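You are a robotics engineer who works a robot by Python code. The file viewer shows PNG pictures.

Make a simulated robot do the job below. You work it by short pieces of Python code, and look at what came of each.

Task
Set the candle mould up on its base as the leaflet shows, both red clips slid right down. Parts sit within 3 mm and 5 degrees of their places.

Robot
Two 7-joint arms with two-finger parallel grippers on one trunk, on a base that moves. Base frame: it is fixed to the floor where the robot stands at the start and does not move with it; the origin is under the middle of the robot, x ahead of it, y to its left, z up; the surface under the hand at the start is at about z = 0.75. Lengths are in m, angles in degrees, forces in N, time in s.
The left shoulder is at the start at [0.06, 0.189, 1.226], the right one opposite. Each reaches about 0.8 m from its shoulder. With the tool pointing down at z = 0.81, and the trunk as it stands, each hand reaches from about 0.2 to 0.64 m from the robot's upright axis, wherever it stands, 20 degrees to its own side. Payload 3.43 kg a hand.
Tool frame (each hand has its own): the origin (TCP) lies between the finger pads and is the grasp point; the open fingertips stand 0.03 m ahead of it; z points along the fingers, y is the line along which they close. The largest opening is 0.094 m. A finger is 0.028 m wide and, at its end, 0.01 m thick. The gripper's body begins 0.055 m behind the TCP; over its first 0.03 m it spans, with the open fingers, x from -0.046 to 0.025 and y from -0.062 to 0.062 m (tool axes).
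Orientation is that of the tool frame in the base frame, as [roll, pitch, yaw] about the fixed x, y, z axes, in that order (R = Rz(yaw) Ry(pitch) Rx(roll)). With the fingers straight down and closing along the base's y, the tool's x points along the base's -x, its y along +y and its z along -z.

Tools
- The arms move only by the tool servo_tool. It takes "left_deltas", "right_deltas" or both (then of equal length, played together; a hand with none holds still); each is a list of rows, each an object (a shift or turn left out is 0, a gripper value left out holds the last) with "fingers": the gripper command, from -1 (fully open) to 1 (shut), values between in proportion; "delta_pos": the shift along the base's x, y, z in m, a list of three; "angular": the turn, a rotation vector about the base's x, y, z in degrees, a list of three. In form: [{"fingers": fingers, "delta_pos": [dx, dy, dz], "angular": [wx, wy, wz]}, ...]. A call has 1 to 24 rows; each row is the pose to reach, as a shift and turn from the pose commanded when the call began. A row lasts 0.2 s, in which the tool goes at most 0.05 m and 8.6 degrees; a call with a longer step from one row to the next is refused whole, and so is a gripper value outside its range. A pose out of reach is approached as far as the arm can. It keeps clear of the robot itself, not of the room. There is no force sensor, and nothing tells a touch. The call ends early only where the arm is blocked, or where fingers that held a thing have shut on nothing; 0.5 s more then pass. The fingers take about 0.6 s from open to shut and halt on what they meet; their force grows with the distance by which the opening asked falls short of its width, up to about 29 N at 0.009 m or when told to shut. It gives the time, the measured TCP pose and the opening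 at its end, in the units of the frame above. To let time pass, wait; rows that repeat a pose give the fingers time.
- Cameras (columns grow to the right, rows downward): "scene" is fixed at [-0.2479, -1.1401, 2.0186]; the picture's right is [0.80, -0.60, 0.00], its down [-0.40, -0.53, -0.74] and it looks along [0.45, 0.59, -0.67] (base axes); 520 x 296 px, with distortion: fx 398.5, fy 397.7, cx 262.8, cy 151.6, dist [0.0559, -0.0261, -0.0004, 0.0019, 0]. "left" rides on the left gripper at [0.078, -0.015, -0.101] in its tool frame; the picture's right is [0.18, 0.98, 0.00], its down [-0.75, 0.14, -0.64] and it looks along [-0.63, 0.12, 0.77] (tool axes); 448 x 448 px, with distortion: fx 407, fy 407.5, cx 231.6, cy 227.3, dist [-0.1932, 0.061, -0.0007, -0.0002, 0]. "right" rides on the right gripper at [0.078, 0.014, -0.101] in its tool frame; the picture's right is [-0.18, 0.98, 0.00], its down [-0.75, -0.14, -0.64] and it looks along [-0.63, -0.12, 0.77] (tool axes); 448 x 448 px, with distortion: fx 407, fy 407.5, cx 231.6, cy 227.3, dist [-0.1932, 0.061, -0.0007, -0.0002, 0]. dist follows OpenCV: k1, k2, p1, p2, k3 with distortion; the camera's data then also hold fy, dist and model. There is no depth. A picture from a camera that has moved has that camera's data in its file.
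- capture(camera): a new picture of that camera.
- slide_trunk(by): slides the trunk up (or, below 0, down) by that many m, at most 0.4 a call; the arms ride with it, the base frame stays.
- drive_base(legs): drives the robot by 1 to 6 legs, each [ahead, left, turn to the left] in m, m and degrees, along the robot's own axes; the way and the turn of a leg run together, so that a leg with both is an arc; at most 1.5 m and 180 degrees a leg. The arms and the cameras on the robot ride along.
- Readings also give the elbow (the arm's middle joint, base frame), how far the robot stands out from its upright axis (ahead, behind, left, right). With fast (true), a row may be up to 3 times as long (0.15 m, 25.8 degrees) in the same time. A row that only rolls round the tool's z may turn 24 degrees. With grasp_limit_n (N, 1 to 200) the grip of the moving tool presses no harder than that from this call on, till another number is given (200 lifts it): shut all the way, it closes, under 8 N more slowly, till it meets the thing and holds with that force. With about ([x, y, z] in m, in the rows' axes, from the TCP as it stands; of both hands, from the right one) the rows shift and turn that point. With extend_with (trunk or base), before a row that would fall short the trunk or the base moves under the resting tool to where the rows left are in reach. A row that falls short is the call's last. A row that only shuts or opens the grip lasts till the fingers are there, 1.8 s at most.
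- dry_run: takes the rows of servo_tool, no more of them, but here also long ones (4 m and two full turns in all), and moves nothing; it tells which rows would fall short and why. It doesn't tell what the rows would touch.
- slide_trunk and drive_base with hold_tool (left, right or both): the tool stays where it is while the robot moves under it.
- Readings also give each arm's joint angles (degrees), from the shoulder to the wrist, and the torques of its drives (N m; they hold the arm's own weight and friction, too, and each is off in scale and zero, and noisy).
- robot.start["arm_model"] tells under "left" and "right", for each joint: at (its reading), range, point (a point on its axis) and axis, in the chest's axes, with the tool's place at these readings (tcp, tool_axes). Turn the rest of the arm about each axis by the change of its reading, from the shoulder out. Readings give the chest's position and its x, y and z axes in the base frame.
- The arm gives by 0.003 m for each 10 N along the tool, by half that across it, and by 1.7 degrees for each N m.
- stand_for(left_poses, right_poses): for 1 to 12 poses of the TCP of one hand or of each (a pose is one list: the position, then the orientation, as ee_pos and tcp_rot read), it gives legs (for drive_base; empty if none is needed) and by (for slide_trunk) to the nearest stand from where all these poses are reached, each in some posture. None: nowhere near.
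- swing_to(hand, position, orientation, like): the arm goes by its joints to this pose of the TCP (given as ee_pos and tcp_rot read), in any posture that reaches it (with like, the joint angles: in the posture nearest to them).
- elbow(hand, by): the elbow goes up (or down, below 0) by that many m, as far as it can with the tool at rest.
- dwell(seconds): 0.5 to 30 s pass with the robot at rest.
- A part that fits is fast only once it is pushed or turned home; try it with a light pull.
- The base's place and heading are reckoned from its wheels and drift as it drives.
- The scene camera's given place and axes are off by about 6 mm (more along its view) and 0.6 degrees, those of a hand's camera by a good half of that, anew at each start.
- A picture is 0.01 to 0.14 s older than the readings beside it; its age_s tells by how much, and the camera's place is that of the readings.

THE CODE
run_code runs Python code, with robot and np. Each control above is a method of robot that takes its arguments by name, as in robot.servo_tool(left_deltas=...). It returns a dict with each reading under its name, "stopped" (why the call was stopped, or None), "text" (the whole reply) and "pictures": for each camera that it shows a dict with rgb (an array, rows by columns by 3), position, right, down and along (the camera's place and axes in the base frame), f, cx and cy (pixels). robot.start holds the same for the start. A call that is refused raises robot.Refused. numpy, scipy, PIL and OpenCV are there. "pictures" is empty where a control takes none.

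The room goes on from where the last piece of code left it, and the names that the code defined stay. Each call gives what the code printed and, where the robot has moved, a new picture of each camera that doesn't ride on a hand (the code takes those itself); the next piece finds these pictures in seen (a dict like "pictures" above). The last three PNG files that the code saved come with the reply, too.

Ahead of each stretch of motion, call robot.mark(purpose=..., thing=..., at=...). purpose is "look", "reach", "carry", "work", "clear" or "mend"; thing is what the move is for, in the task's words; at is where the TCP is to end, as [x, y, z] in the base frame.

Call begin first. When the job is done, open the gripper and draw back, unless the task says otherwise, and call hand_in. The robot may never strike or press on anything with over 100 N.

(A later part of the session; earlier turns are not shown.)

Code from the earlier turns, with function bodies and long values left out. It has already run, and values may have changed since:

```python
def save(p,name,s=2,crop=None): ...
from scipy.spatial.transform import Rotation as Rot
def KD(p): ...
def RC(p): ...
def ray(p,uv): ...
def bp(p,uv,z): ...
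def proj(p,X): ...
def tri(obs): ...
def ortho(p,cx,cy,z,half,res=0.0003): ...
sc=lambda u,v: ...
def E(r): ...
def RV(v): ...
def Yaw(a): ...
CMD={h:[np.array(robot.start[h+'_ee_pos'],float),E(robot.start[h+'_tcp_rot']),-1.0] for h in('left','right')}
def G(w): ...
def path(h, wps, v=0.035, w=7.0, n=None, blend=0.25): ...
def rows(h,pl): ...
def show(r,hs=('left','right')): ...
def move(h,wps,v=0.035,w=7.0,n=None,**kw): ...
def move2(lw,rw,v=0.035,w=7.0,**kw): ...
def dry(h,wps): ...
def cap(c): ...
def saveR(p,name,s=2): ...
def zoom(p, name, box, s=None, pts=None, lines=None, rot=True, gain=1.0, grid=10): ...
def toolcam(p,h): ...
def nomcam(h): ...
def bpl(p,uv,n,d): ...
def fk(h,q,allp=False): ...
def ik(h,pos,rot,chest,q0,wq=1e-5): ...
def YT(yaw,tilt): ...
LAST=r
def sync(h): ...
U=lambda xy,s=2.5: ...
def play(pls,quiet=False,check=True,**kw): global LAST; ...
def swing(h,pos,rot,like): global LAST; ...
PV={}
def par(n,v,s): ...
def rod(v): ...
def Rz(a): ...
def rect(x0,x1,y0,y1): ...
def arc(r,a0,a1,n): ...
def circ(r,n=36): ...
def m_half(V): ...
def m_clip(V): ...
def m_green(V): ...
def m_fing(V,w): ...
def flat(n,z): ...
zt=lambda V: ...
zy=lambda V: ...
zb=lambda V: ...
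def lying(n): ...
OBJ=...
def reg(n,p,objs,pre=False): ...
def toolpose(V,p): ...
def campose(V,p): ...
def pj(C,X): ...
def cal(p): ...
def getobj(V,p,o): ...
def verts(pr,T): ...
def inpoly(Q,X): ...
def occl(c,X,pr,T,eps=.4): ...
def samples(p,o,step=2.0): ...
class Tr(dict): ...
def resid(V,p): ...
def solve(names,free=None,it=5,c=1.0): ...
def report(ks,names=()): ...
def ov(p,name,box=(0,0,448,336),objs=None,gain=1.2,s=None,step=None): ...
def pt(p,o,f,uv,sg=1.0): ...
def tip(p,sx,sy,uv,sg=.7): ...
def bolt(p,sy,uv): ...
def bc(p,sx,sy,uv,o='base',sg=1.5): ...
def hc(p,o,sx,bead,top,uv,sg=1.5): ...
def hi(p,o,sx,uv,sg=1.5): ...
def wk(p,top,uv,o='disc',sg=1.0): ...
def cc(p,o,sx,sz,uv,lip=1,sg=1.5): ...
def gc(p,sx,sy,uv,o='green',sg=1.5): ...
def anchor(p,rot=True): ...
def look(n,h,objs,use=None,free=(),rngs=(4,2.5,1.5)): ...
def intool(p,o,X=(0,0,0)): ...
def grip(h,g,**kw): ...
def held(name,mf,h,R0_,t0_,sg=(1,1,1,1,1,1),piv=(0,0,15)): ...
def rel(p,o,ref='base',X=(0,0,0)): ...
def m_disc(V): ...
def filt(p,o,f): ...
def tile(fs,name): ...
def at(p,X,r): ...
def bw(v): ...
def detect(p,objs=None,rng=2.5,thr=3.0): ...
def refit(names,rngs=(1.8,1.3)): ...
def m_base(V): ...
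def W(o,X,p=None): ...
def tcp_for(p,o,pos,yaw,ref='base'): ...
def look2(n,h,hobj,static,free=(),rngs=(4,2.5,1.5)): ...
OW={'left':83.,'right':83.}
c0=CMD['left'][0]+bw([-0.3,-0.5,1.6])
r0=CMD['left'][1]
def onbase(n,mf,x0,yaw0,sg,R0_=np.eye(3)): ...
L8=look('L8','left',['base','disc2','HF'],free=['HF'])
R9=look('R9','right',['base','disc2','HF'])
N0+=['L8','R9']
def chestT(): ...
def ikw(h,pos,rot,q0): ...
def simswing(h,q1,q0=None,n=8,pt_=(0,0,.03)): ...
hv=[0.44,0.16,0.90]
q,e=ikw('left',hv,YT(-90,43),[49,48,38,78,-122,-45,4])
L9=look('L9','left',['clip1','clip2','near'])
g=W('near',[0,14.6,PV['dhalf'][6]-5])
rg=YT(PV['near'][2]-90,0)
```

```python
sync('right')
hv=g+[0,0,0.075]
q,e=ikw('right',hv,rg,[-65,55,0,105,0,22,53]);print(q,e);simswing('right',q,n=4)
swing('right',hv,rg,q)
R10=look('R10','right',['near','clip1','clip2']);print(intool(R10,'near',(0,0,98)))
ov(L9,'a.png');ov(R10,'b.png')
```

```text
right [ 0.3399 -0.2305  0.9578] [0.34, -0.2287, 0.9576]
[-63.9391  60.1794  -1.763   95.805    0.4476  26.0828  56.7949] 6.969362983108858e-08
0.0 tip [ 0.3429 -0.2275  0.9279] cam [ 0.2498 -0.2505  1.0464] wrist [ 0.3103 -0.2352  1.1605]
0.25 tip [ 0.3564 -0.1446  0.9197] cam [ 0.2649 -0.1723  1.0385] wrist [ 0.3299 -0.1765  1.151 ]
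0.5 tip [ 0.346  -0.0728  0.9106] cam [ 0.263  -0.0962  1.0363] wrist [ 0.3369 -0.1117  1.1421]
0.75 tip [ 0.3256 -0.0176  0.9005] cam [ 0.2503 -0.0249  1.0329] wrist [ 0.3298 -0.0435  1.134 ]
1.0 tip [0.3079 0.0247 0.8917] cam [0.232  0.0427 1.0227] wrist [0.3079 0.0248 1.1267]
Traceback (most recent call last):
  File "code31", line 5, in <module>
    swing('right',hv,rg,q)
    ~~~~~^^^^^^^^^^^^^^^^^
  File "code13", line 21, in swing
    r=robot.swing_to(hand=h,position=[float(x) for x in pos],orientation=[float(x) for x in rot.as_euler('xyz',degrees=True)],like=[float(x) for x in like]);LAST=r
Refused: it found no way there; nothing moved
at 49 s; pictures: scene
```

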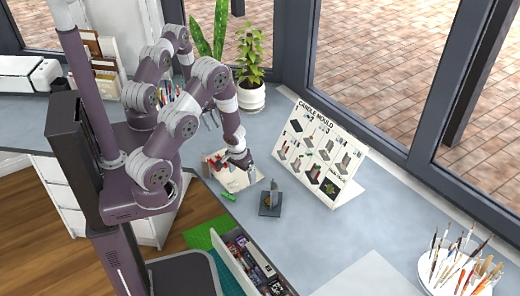

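```python
rg=YT(PV['near'][2]+90,0);hv=g+[0,0,0.065]
q,e=ikw('right',hv,rg,[-65,55,0,105,0,22,-124]);print(q,e);simswing('right',q,n=4)
swing('right',hv,rg,q)
R10=look('R10','right',['near','clip1','clip2']);print(intool(R10,'near',(0,0,98)))
ov(L9,'a.png');ov(R10,'b.png')
```

```text
[ -63.9473   61.7173   -1.8089   95.1944    0.4628   25.2007 -123.2132] 1.0981404107943555e-07
0.0 tip [ 0.3429 -0.2275  0.9279] cam [ 0.2498 -0.2505  1.0464] wrist [ 0.3103 -0.2352  1.1605]
0.25 tip [ 0.3565 -0.1453  0.9175] cam [ 0.2953 -0.2239  1.0329] wrist [ 0.3302 -0.1765  1.1489]
0.5 tip [ 0.3465 -0.0737  0.9059] cam [ 0.3435 -0.1718  1.0226] wrist [ 0.3372 -0.1115  1.1377]
0.75 tip [ 0.3262 -0.0182  0.8933] cam [ 0.3779 -0.092   1.0162] wrist [ 0.3299 -0.0434  1.1269]
1.0 tip [0.3079 0.0247 0.8817] cam [0.3838 0.0067 1.0127] wrist [0.3078 0.0248 1.1167]
t 50.5 stopped None chest [-0.0013, -0.083, 1.2187]
right [0.3071, 0.025, 0.9119] [180.0, -0.2, -13.0] w 0.093 err mm [-0.8  0.3  0.2] deg [-0.05 -0.19  0.32]
   q [-64.1, 65.3, -9.2, 99.1, 0.3, 25.0, -123.1] tau [-0.24, -15.9, -8.66, -3.38, -0.01, -0.04, 0.07]
v_R10 [-0.62  0.31  1.71 -0.16 -0.2  -0.43] +- [0.13 0.08 0.16 0.05 0.06 0.05]
R10 pts [] edges 483 0.43
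true-cmd mm [-1.62  0.79  2.21] deg [-0.15 -0.29 -0.15]
(array([[-0.0026, -1.    ,  0.0055],
       [-1.    ,  0.0026,  0.0014],
       [-0.0014, -0.0055, -1.    ]]), array([16.0188,  0.2677, 63.1236]))
at 51 s; pictures: scene, a.png, b.png
```

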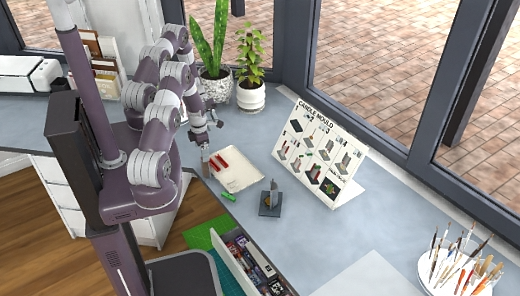

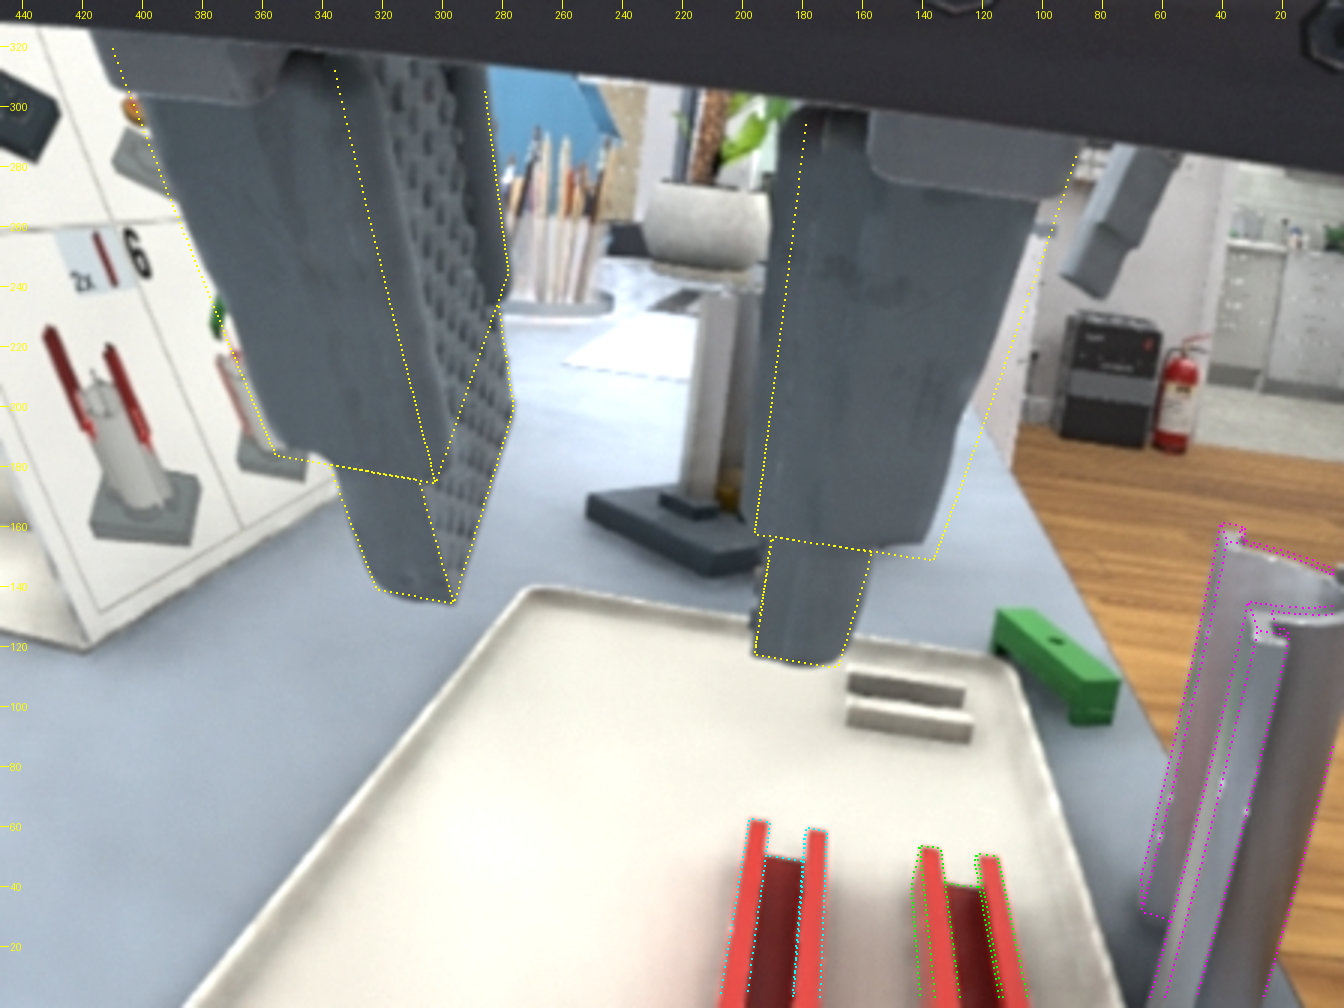

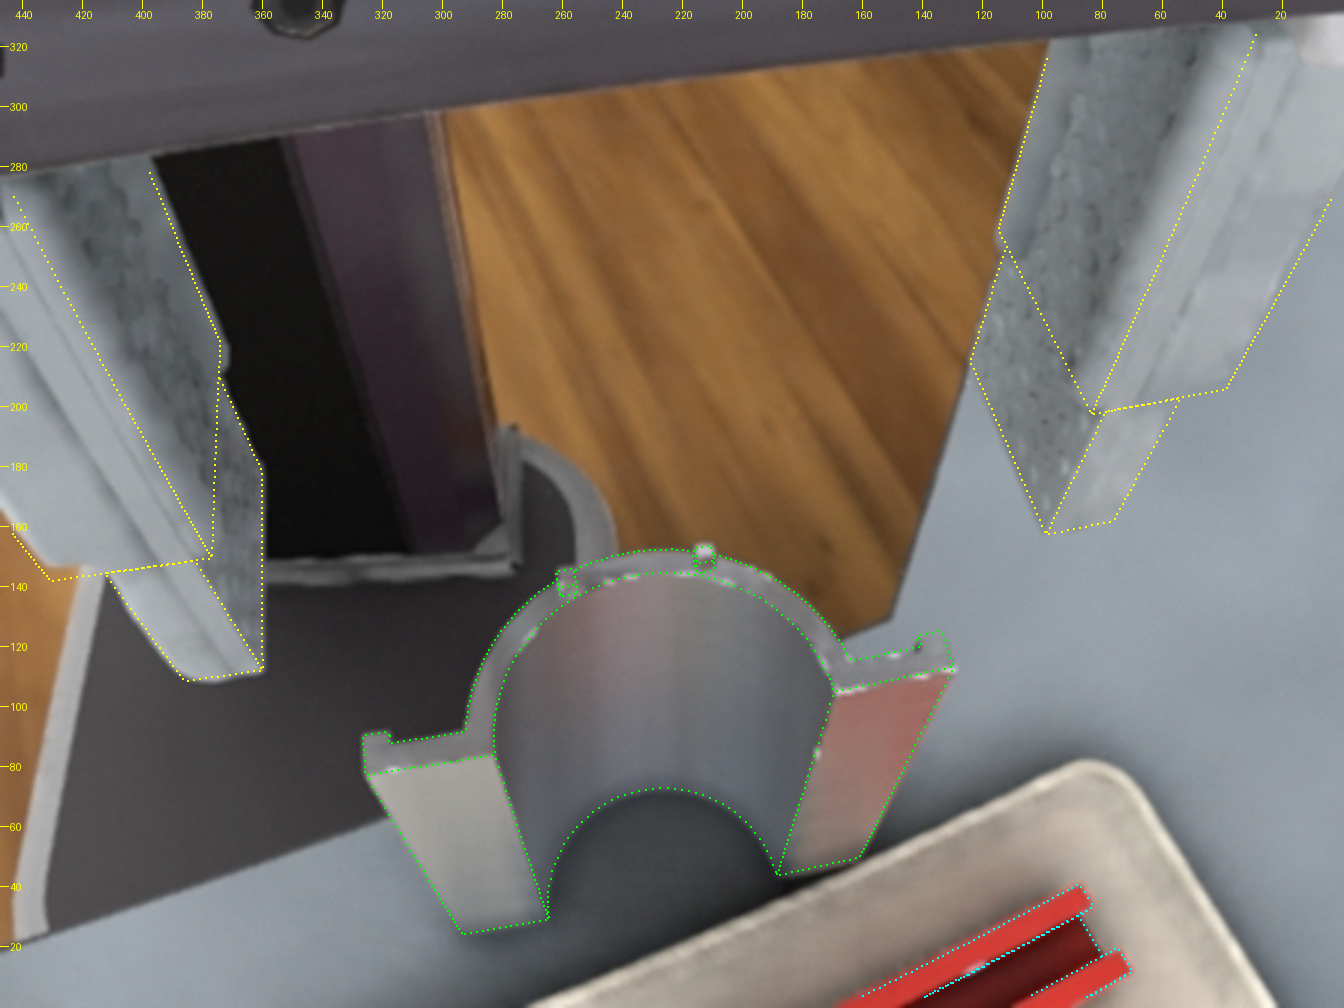

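```python
U3=lambda xy:np.array([447.5,335.5])-np.array(xy,float)/3
hc(L9,'near',1,0,1,U3((1252,642)),1);hc(L9,'near',1,1,1,U3((1287,644)),1);hc(L9,'near',-1,0,1,U3((1217,535)),1)
L9['edges']={};solve(['L9'],free=['v_']);print(PV['v_L9'])
L9['objs']+=['green','base','HF']
N0+=['L9','R10'];refit(N0,(3,1.8,1.3));report(['near','clip1','clip2','dclip','dgreen','green','table','tray','v_L9','v_R10','cam_left','cam_right'],['L9','R10'])
ov(L9,'a.png',(0,0,270,260))
```

```text
[-0.6435 -0.1531  1.7327 -0.1121  0.0886 -0.0161]
near [322.9   21.5   76.68] +- [0.35 0.35 0.08]
clip1 [367.42  49.7   89.01] +- [0.35 0.36 0.11]
clip2 [409.57  48.81  88.87] +- [0.34 0.34 0.1 ]
dclip [ 9.61 12.06  2.93  4.54 91.89  2.25] +- [0.03 0.14 0.2  0.03 0.22 0.45]
dgreen [33.66  8.   11.74 15.26  3.85  2.82] +- [0.15 0.06 0.48 0.23 0.94 0.11]
green [ 314.54 -154.39  -72.12] +- [0.33 0.31 0.19]
table [752.41] +- [0.58]
tray [2.82] +- [0.19]
v_L9 [-0.15  0.11  1.49  0.21  0.07  0.12] +- [0.44 0.6  0.4  0.07 0.08 0.07]
v_R10 [ 0.31  0.26  0.9  -0.04  0.04 -0.1 ] +- [0.48 0.43 0.33 0.07 0.08 0.08]
cam_left [-5.92 -1.92  6.35 -0.21  0.04  0.07] +- [0.28 0.19 0.58 0.05 0.06 0.08]
cam_right [ 0.2  -0.8   1.47 -0.35 -0.08  0.15] +- [0.3  0.24 0.58 0.05 0.06 0.08]
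L9 pts [-0.7  0.7 -0.3 -0.9 -0.8  2.1] edges 752 0.17
R10 pts [] edges 495 0.28
at 51 s; pictures: a.png
```

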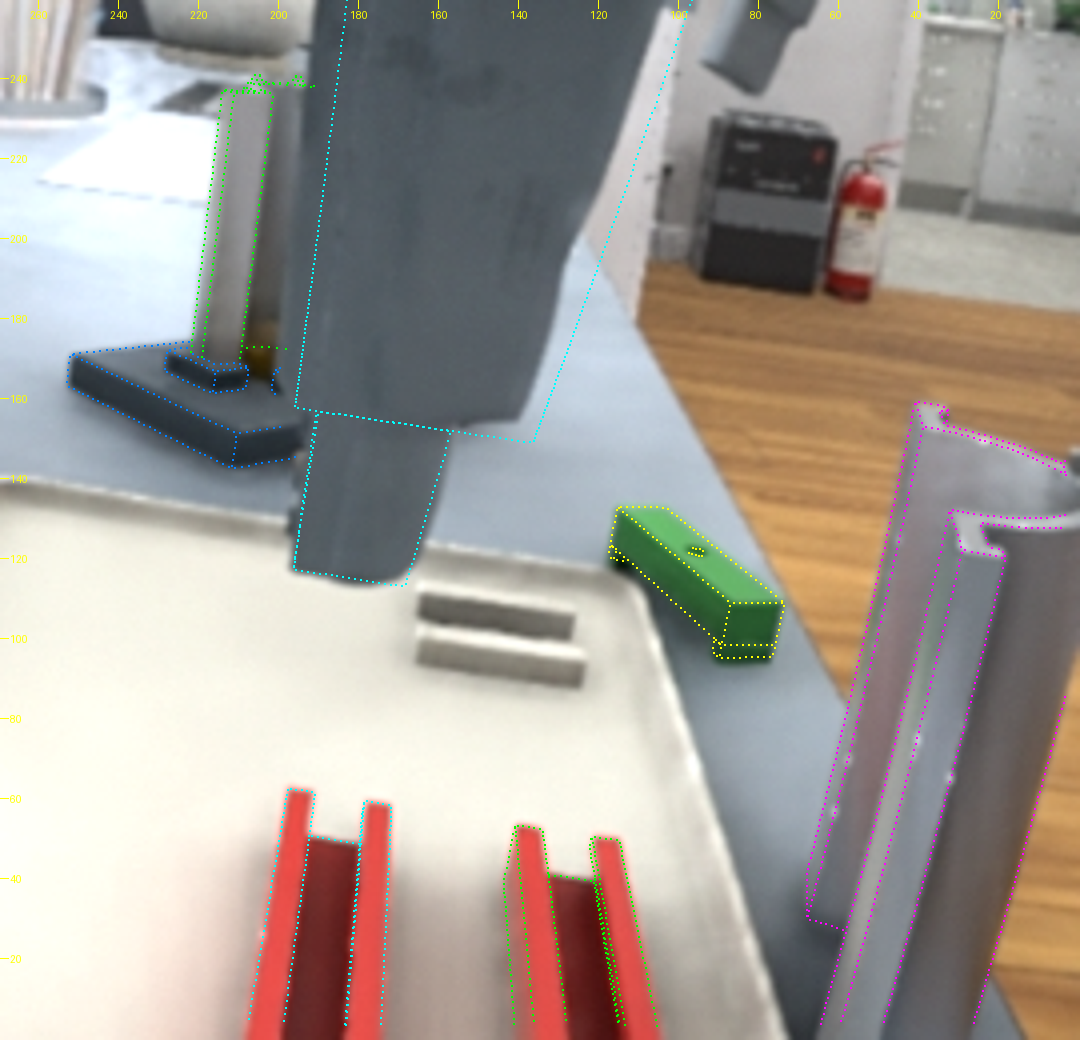

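```python
anchor(R10)
g=W('near',[0,14.5,PV['dhalf'][6]-5]);rg=YT(PV['near'][2]+90,0)
move('right',[(g+[0,0,0.045],rg),(g,)],v=0.022)
R11=look('R11','right',['near']);print(intool(R11,'near',(0,0,98)),intool(R11,'near',(0,0,64))[1])
ov(R11,'a.png')
```

```text
anchor right true-cmd mm [-0.69  0.75  1.39] deg [-0.03 -0.05  0.18]
t 52.1 stopped None chest [-0.0012, -0.0829, 1.2187]
right [0.3084, 0.0237, 0.8437] [-180.0, 0.0, -13.4] w 0.093 err mm [-0.4 -1.1 -2. ] deg [ 0.   -0.   -0.08]
   q [-63.9, 74.9, -6.9, 91.5, 0.6, 20.7, -123.4] tau [-0.42, -16.75, -8.72, -2.53, -0.11, -0.06, 0.07]
v_R11 [-0.43  1.16  0.35  0.09  0.14  0.08] +- [0.04 0.03 0.06 0.04 0.05 0.05]
R11 pts [] edges 537 0.3
true-cmd mm [ 0.15 -0.13 -0.9 ] deg [0.11 0.14 0.03]
(array([[ 0.0005, -1.    , -0.0029],
       [-1.    , -0.0005, -0.0014],
       [ 0.0014,  0.0029, -1.    ]]), array([14.3062, -0.0954, -5.6269])) [14.404  -0.0486 28.3729]
at 52 s; pictures: scene, a.png
```

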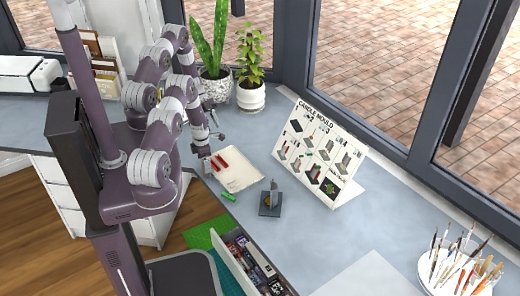

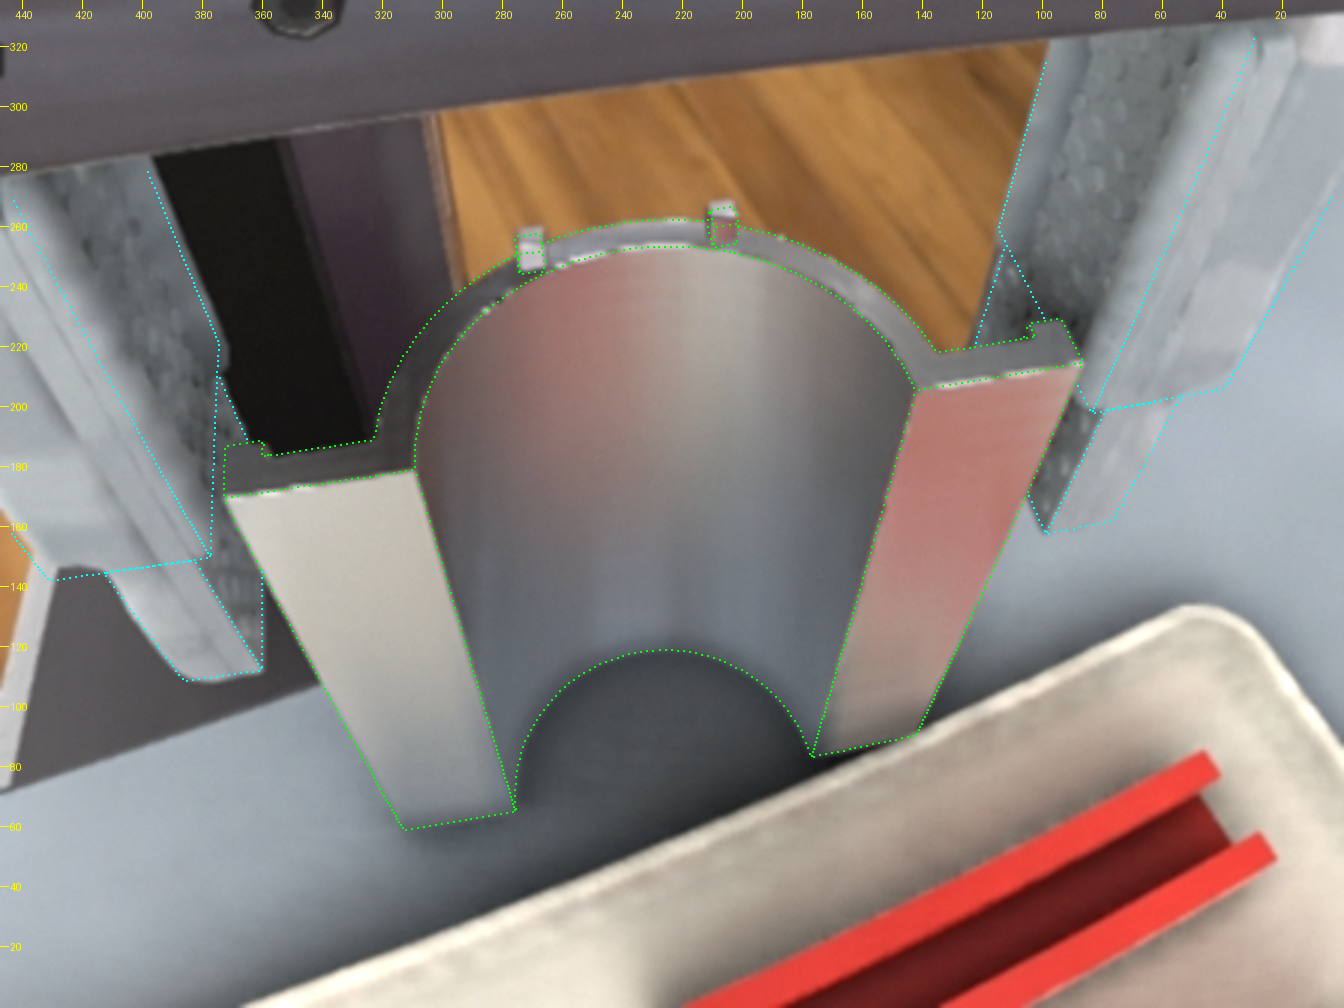

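```python
anchor(R11)
Rh,th=intool(R11,'near');held('hnear',m_half,'right',Rh,th,(.5,.7,.05,.4,.4,.7))
grip('right',1.0,grasp_limit_n=18)
R12=look('R12','right',['hnear'],free=['hnear'])
ov(R12,'a.png')
```

```text
anchor right true-cmd mm [ 0.15 -0.13 -0.9 ] deg [0.11 0.14 0.03]
t 52.9 stopped None chest [-0.0013, -0.0828, 1.2187]
right [0.3098, 0.0231, 0.8432] [-179.8, -0.2, -13.4] w 0.0878 err mm [ 0.9 -1.6 -1.6] deg [ 0.03 -0.38 -0.11]
   q [-63.8, 74.7, -6.8, 91.8, 0.5, 20.2, -123.4] tau [-0.02, -16.22, -8.8, -2.65, -0.04, 0.12, -0.01]
hnear [-0.12  0.28  0.05 -0.07 -0.05  0.03] +- [0.03 0.02 0.04 0.05 0.05 0.05]
v_R12 [ 0.  0. -0.  0.  0.  0.] +- [0.9  0.9  0.9  0.13 0.13 0.13]
R12 pts [] edges 537 0.31
true-cmd mm [ 1.11 -1.66 -0.53] deg [ 0.06 -0.35 -0.1 ]
at 53 s; pictures: scene, a.png
```

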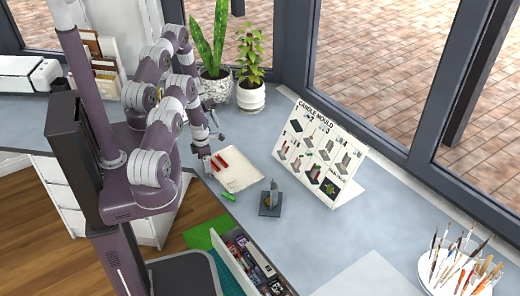

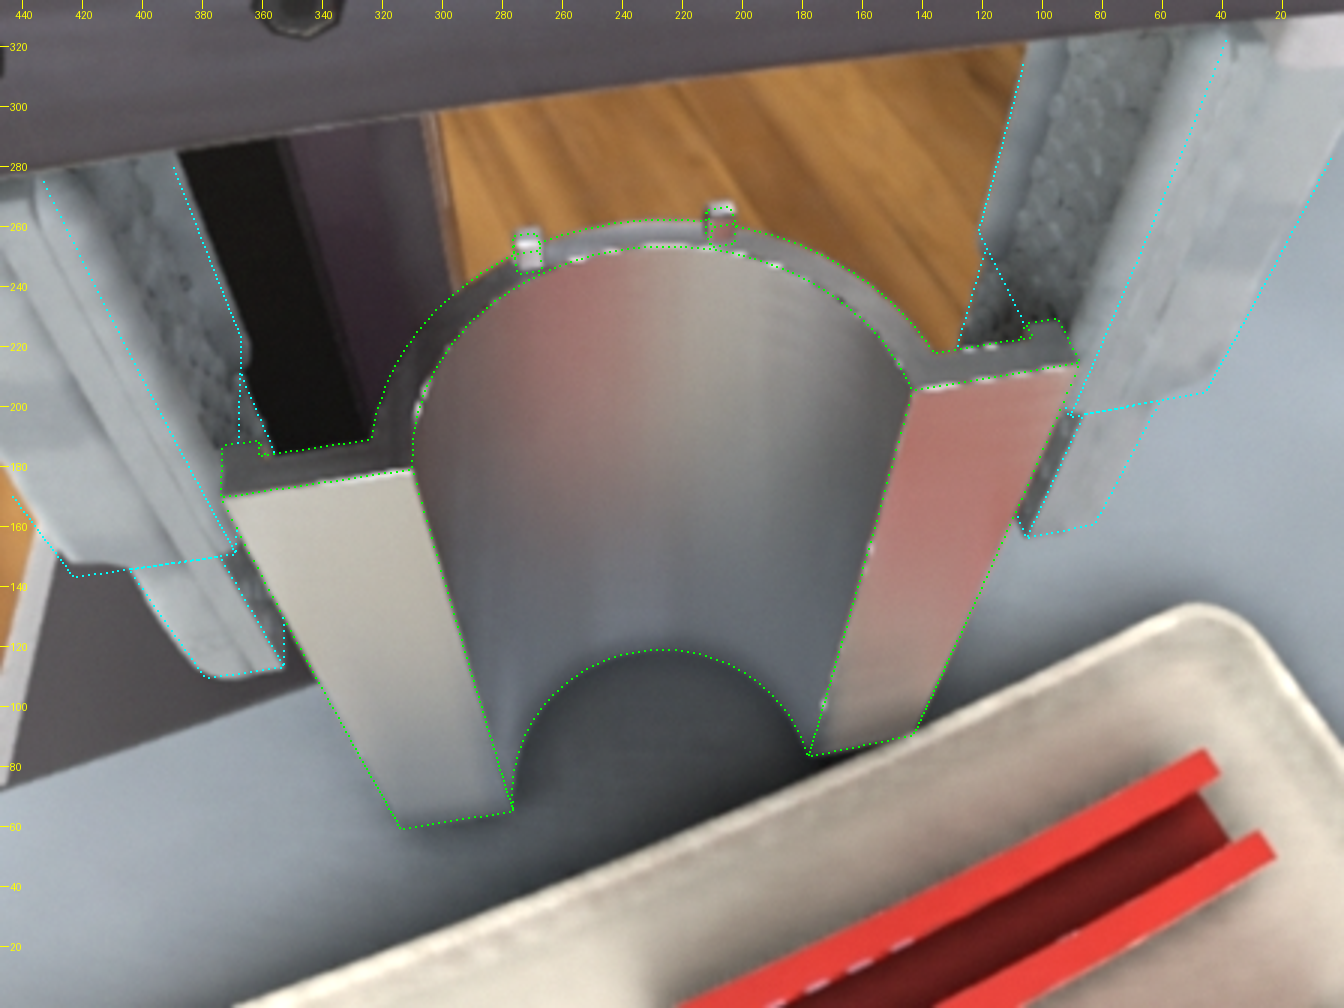

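```python
c0=CMD['right'][0];OW['right']=88.
robot.mark(purpose='carry',thing='second mould half',at=[float(a) for a in tcp_for(R12,'hnear',(0.4,0,1),0)[0]])
wp=[(c0+[0,0,0.028],),(c0+[0.02,-0.03,0.05],YT(163,0)),([0.385,-0.14,0.897],YT(148,0)),tcp_for(R12,'hnear',(5,42,32),0),tcp_for(R12,'hnear',(0.5,18,22),0),tcp_for(R12,'hnear',(0.4,6,17),0)]
move('right',wp,v=0.025,grasp_limit_n=200)
R13=look('R13','right',['base','disc2','HF','hnear'],use=['base','HF','hnear'],free=['hnear']);print(rel(R13,'hnear'),rel(R13,'HF'))
ov(R13,'a.png',gain=1.3)
```

```text
t 56.7 stopped None chest [-0.0009, -0.085, 1.2204]
right [0.4214, -0.2762, 0.8746] [-179.8, -0.2, -43.0] w 0.0876 err mm [ 0.8 -0.1 -0.4] deg [-0.18 -0.26 -0.18]
   q [-20.8, 67.0, -3.1, 96.2, -0.2, 19.9, -136.1] tau [-0.48, -17.01, -8.88, -2.47, -0.13, -0.05, 0.05]
hnear [ 0.09  0.32  0.01 -0.    0.02 -0.04] +- [0.05 0.03 0.04 0.08 0.09 0.07]
v_R13 [ 0.7  -0.55 -0.61  0.08  0.14 -0.17] +- [0.02 0.03 0.08 0.03 0.03 0.04]
R13 pts [] edges 1166 0.38
true-cmd mm [ 1.58 -0.37 -1.02] deg [-0.09 -0.2  -0.38]
(array([ 1.29,  3.95, 16.09]), array([-0.32, -0.14, -0.29])) (array([ 0.58, -0.57,  0.87]), array([179.7 ,   0.07,   0.13]))
at 57 s; pictures: scene, a.png
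```

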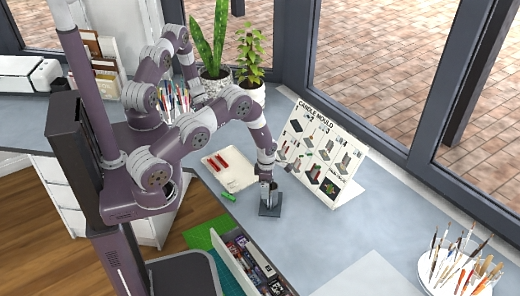

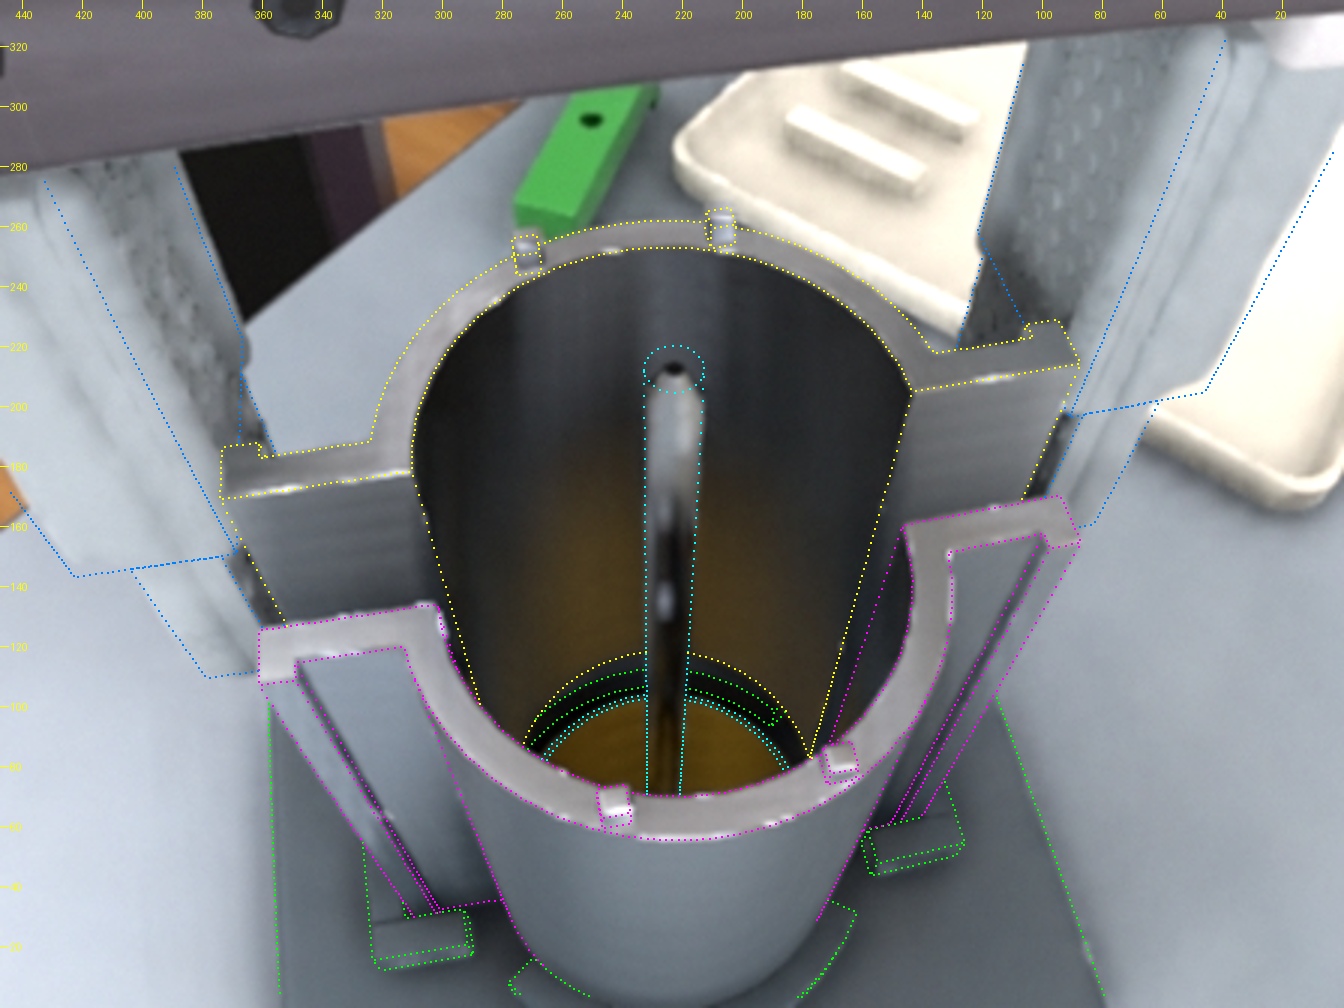

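```python
anchor(R13)
move('right',[tcp_for(R13,'hnear',(0.25,0.0,14),-0.25)],n=2)
R14=look('R14','right',['base','disc2','HF','hnear'],use=['base','HF','hnear'],free=['hnear']);print(rel(R14,'hnear'),rel(R14,'HF'))
ov(R14,'a.png',gain=1.3)
```

```text
anchor right true-cmd mm [ 1.58 -0.37 -1.02] deg [-0.09 -0.2  -0.38]
t 57.4 stopped None chest [-0.0009, -0.0851, 1.2204]
right [0.4254, -0.2808, 0.8724] [-179.7, 0.2, -43.0] w 0.0876 err mm [ 0.5 -0.7  0.4] deg [ 0.17 -0.14  0.13]
   q [-20.1, 67.8, -3.3, 95.0, 0.8, 20.8, -137.7] tau [-0.32, -16.68, -8.83, -2.67, -0.13, -0.09, 0.09]
hnear [ 0.02  0.27  0.05 -0.03  0.17  0.17] +- [0.05 0.03 0.04 0.1  0.08 0.08]
v_R14 [-0.22  0.1  -1.28  0.09  0.09 -0.26] +- [0.02 0.03 0.08 0.03 0.03 0.04]
R14 pts [] edges 1131 0.39
true-cmd mm [-0.45 -0.17 -0.3 ] deg [ 0.3   0.04 -0.19]
(array([ 0.04,  0.46, 13.64]), array([-0.64, -0.16,  0.09])) (array([ 0.58, -0.57,  0.87]), array([179.7 ,   0.07,   0.13]))
at 57 s; pictures: scene, a.png
```

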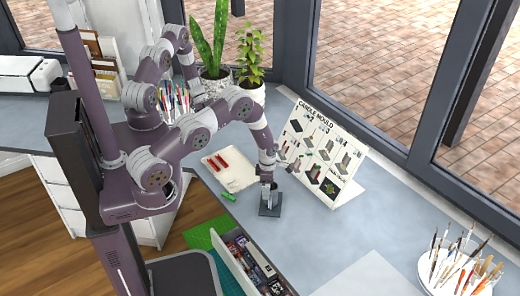

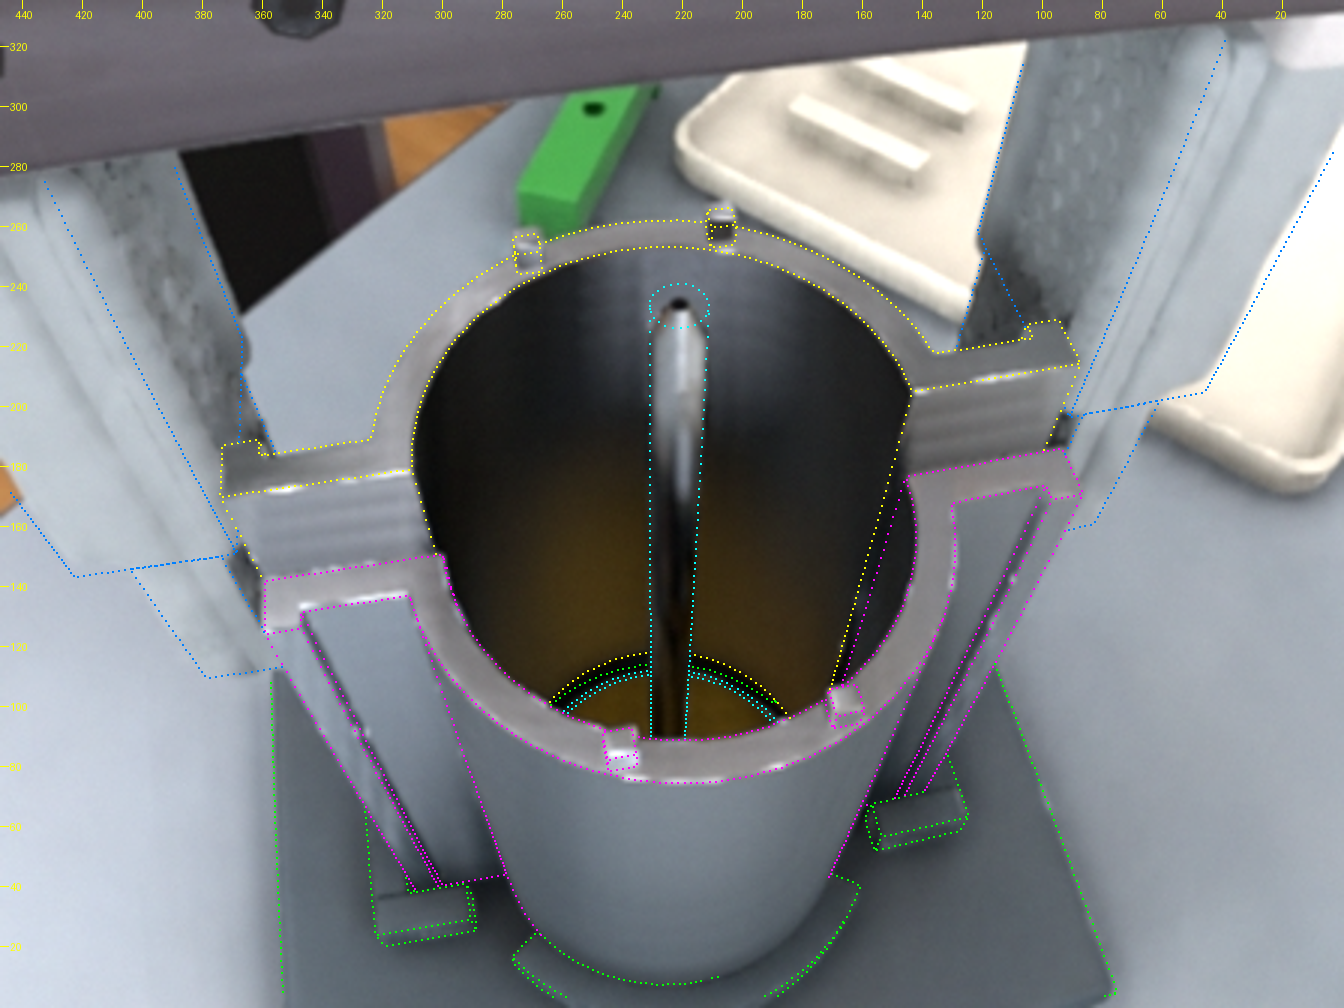

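```python
anchor(R14)
p1,r1=tcp_for(R14,'hnear',(0.35,-0.3,11),-0.3);p2,_=tcp_for(R14,'hnear',(0.4,-0.4,0.8),-0.3)
move('right',[(p1,r1),(p2,)],n=5)
R15=look('R15','right',['base','disc2','HF','hnear'],use=['base','HF','hnear'],free=['hnear']);print(rel(R15,'hnear'),rel(R15,'HF'),rel(R15,'hnear',X=(0,0,98.8)),rel(R15,'HF',X=(0,0,98.8)))
ov(R15,'a.png',gain=1.3);saveR(R15,'b.png',2.5)
```

```text
anchor right true-cmd mm [-0.45 -0.17 -0.3 ] deg [ 0.3   0.04 -0.19]
t 58.7 stopped None chest [-0.0012, -0.085, 1.2205]
right [0.4252, -0.2799, 0.8603] [-180.0, -0.1, -42.5] w 0.0876 err mm [-0.1  0.5  1.5] deg [-0.38 -0.24  0.48]
   q [-20.3, 69.7, -3.0, 93.4, -0.2, 20.2, -137.1] tau [-0.79, -15.74, -8.25, -2.7, -0.11, 0.08, 0.06]
hnear [ 0.02  0.3  -0.02  0.   -0.56  0.09] +- [0.08 0.06 0.04 0.19 0.16 0.14]
v_R15 [ 0.2  -0.24 -0.56  0.08  0.15 -0.33] +- [0.02 0.03 0.07 0.03 0.03 0.04]
R15 pts [] edges 1142 0.42
true-cmd mm [-0.05  0.34  0.81] deg [-0.22 -0.09  0.16]
(array([0.54, 0.49, 1.55]), array([-0.06,  0.06,  0.51])) (array([ 0.58, -0.57,  0.87]), array([179.7 ,   0.07,   0.13])) (array([  0.64,  -0.39, 100.34]), array([-0.06,  0.06,  0.51])) (array([ 0.7 , -0.79, 99.67]), array([179.7 ,   0.07,   0.13]))
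at 59 s; pictures: scene, a.png, b.png
```

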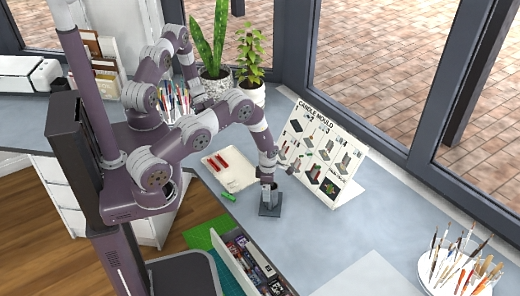

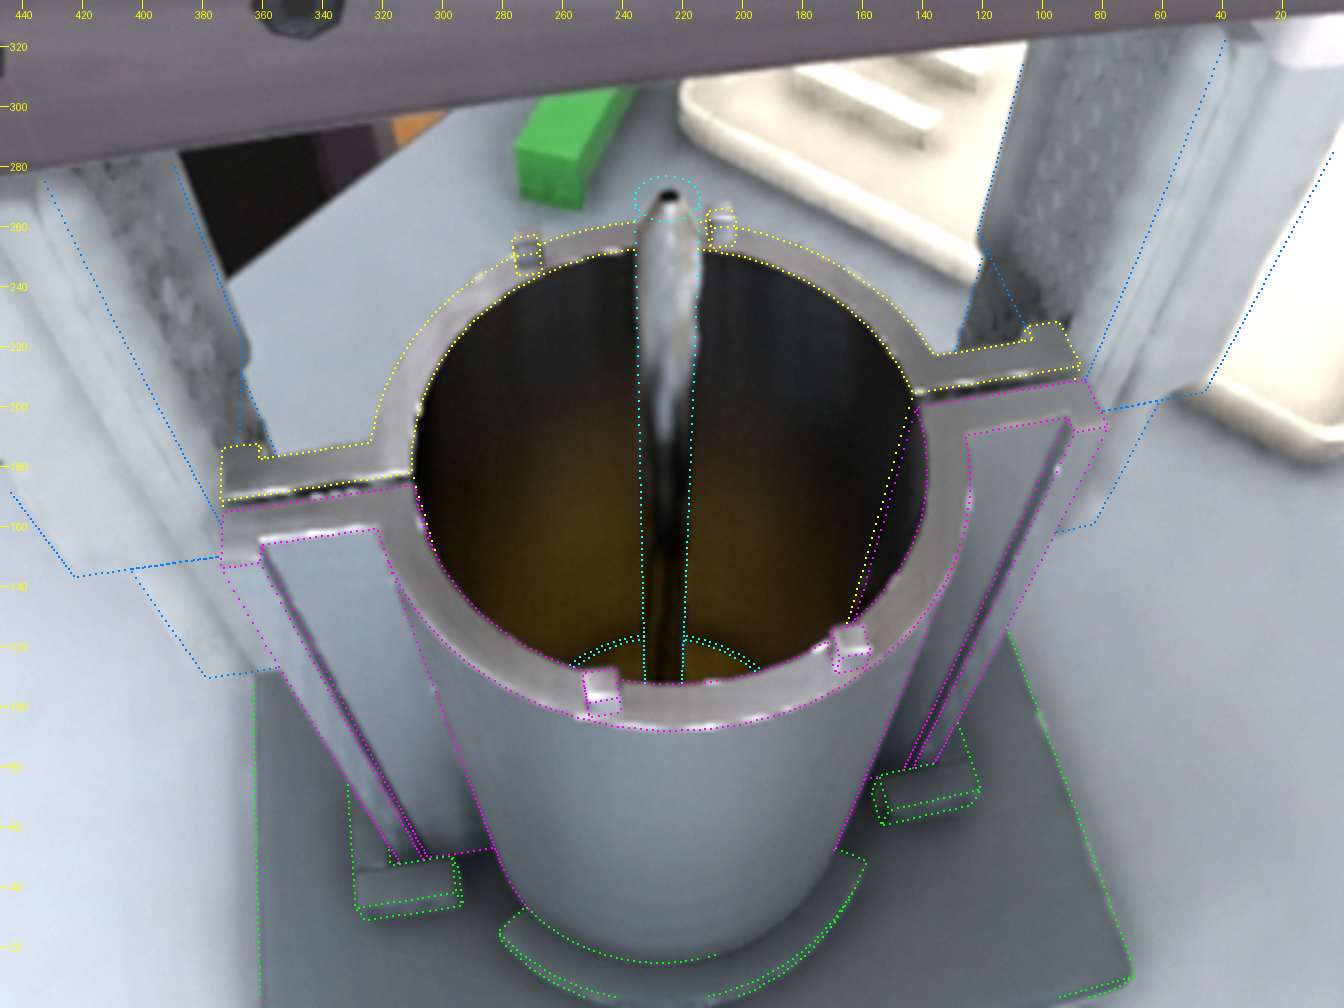

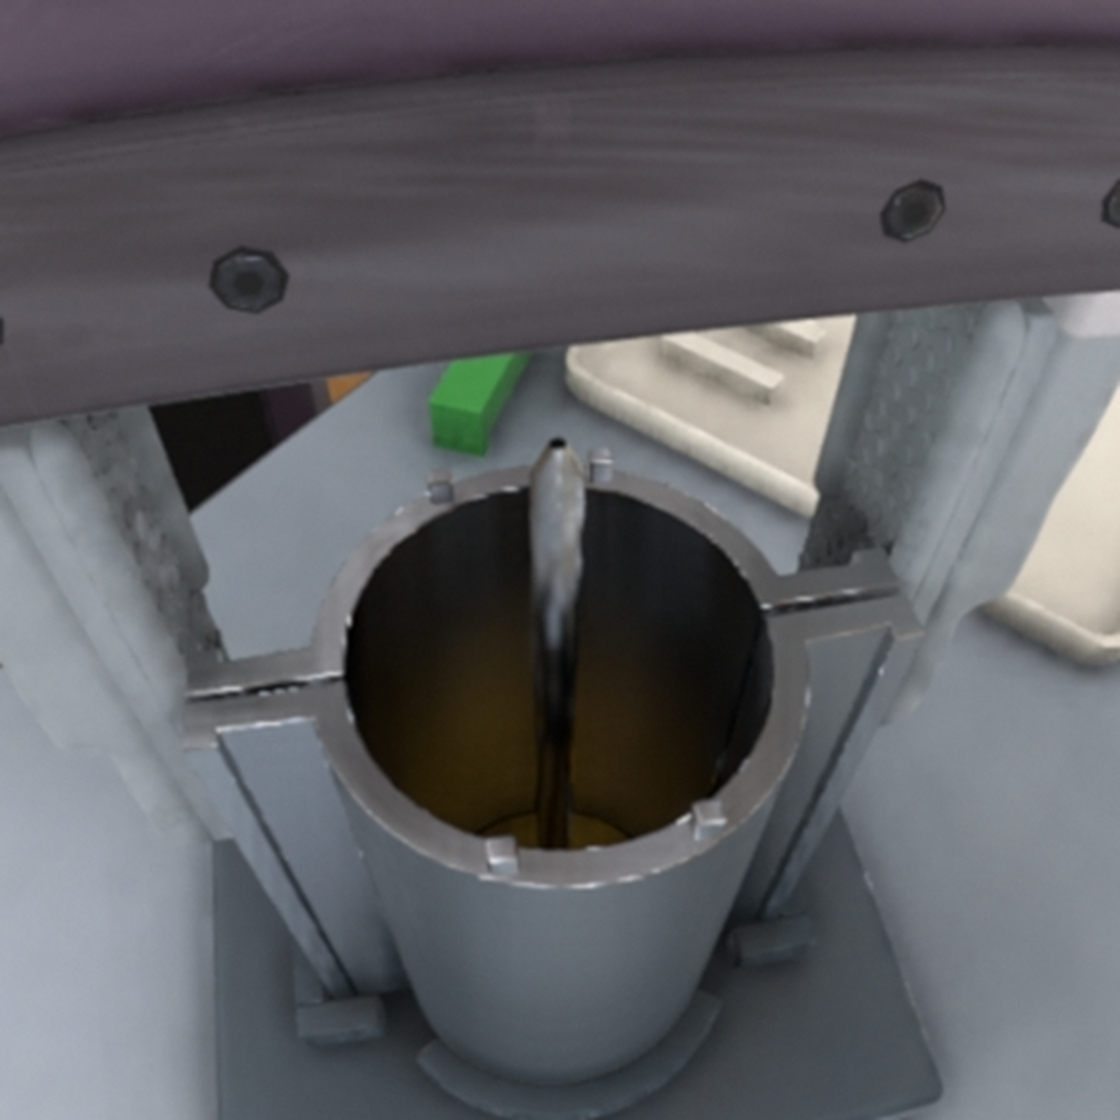

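```python
anchor(R15)
p1,r1=tcp_for(R15,'hnear',(0.55,-0.95,1.8),-0.3)
robot.mark(purpose='work',thing='second mould half',at=[float(a) for a in p1])
move('right',[(p1,r1)],n=2)
R16=look('R16','right',['base','disc2','HF','hnear'],use=['base','HF','hnear'],free=['hnear']);print(rel(R16,'hnear'),rel(R16,'HF'),rel(R16,'hnear',X=(0,0,98.8)),rel(R16,'HF',X=(0,0,98.8)))
ov(R16,'a.png',gain=1.3);zoom(R16,'b.png',(60,70,390,280),s=4,gain=1.4)
```

```text
anchor right true-cmd mm [-0.05  0.34  0.81] deg [-0.22 -0.09  0.16]
t 59.3 stopped None chest [-0.0011, -0.0849, 1.2204]
right [0.4257, -0.2813, 0.8586] [-179.8, -0.3, -42.9] w 0.0876 err mm [ 0.  -0.8 -1.2] deg [ 0.15 -0.02  0.16]
   q [-20.3, 69.6, -2.9, 93.6, -0.6, 19.7, -136.1] tau [-0.45, -16.4, -8.94, -2.92, -0.01, -0.01, -0.06]
hnear [ 0.    0.3  -0.    0.03 -0.44  0.05] +- [0.08 0.06 0.04 0.18 0.15 0.13]
v_R16 [ 0.61  0.29 -0.05  0.12  0.1  -0.26] +- [0.02 0.03 0.07 0.03 0.02 0.04]
R16 pts [] edges 1168 0.38
true-cmd mm [-0.02 -0.29 -0.18] deg [ 0.22  0.07 -0.21]
(array([ 0.5 , -0.95,  1.58]), array([-0.47, -0.14,  0.08])) (array([ 0.58, -0.57,  0.87]), array([179.7 ,   0.07,   0.13])) (array([  0.26,  -1.09, 100.38]), array([-0.47, -0.14,  0.08])) (array([ 0.7 , -0.79, 99.67]), array([179.7 ,   0.07,   0.13]))
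at 59 s; pictures: scene, a.png, b.png
```

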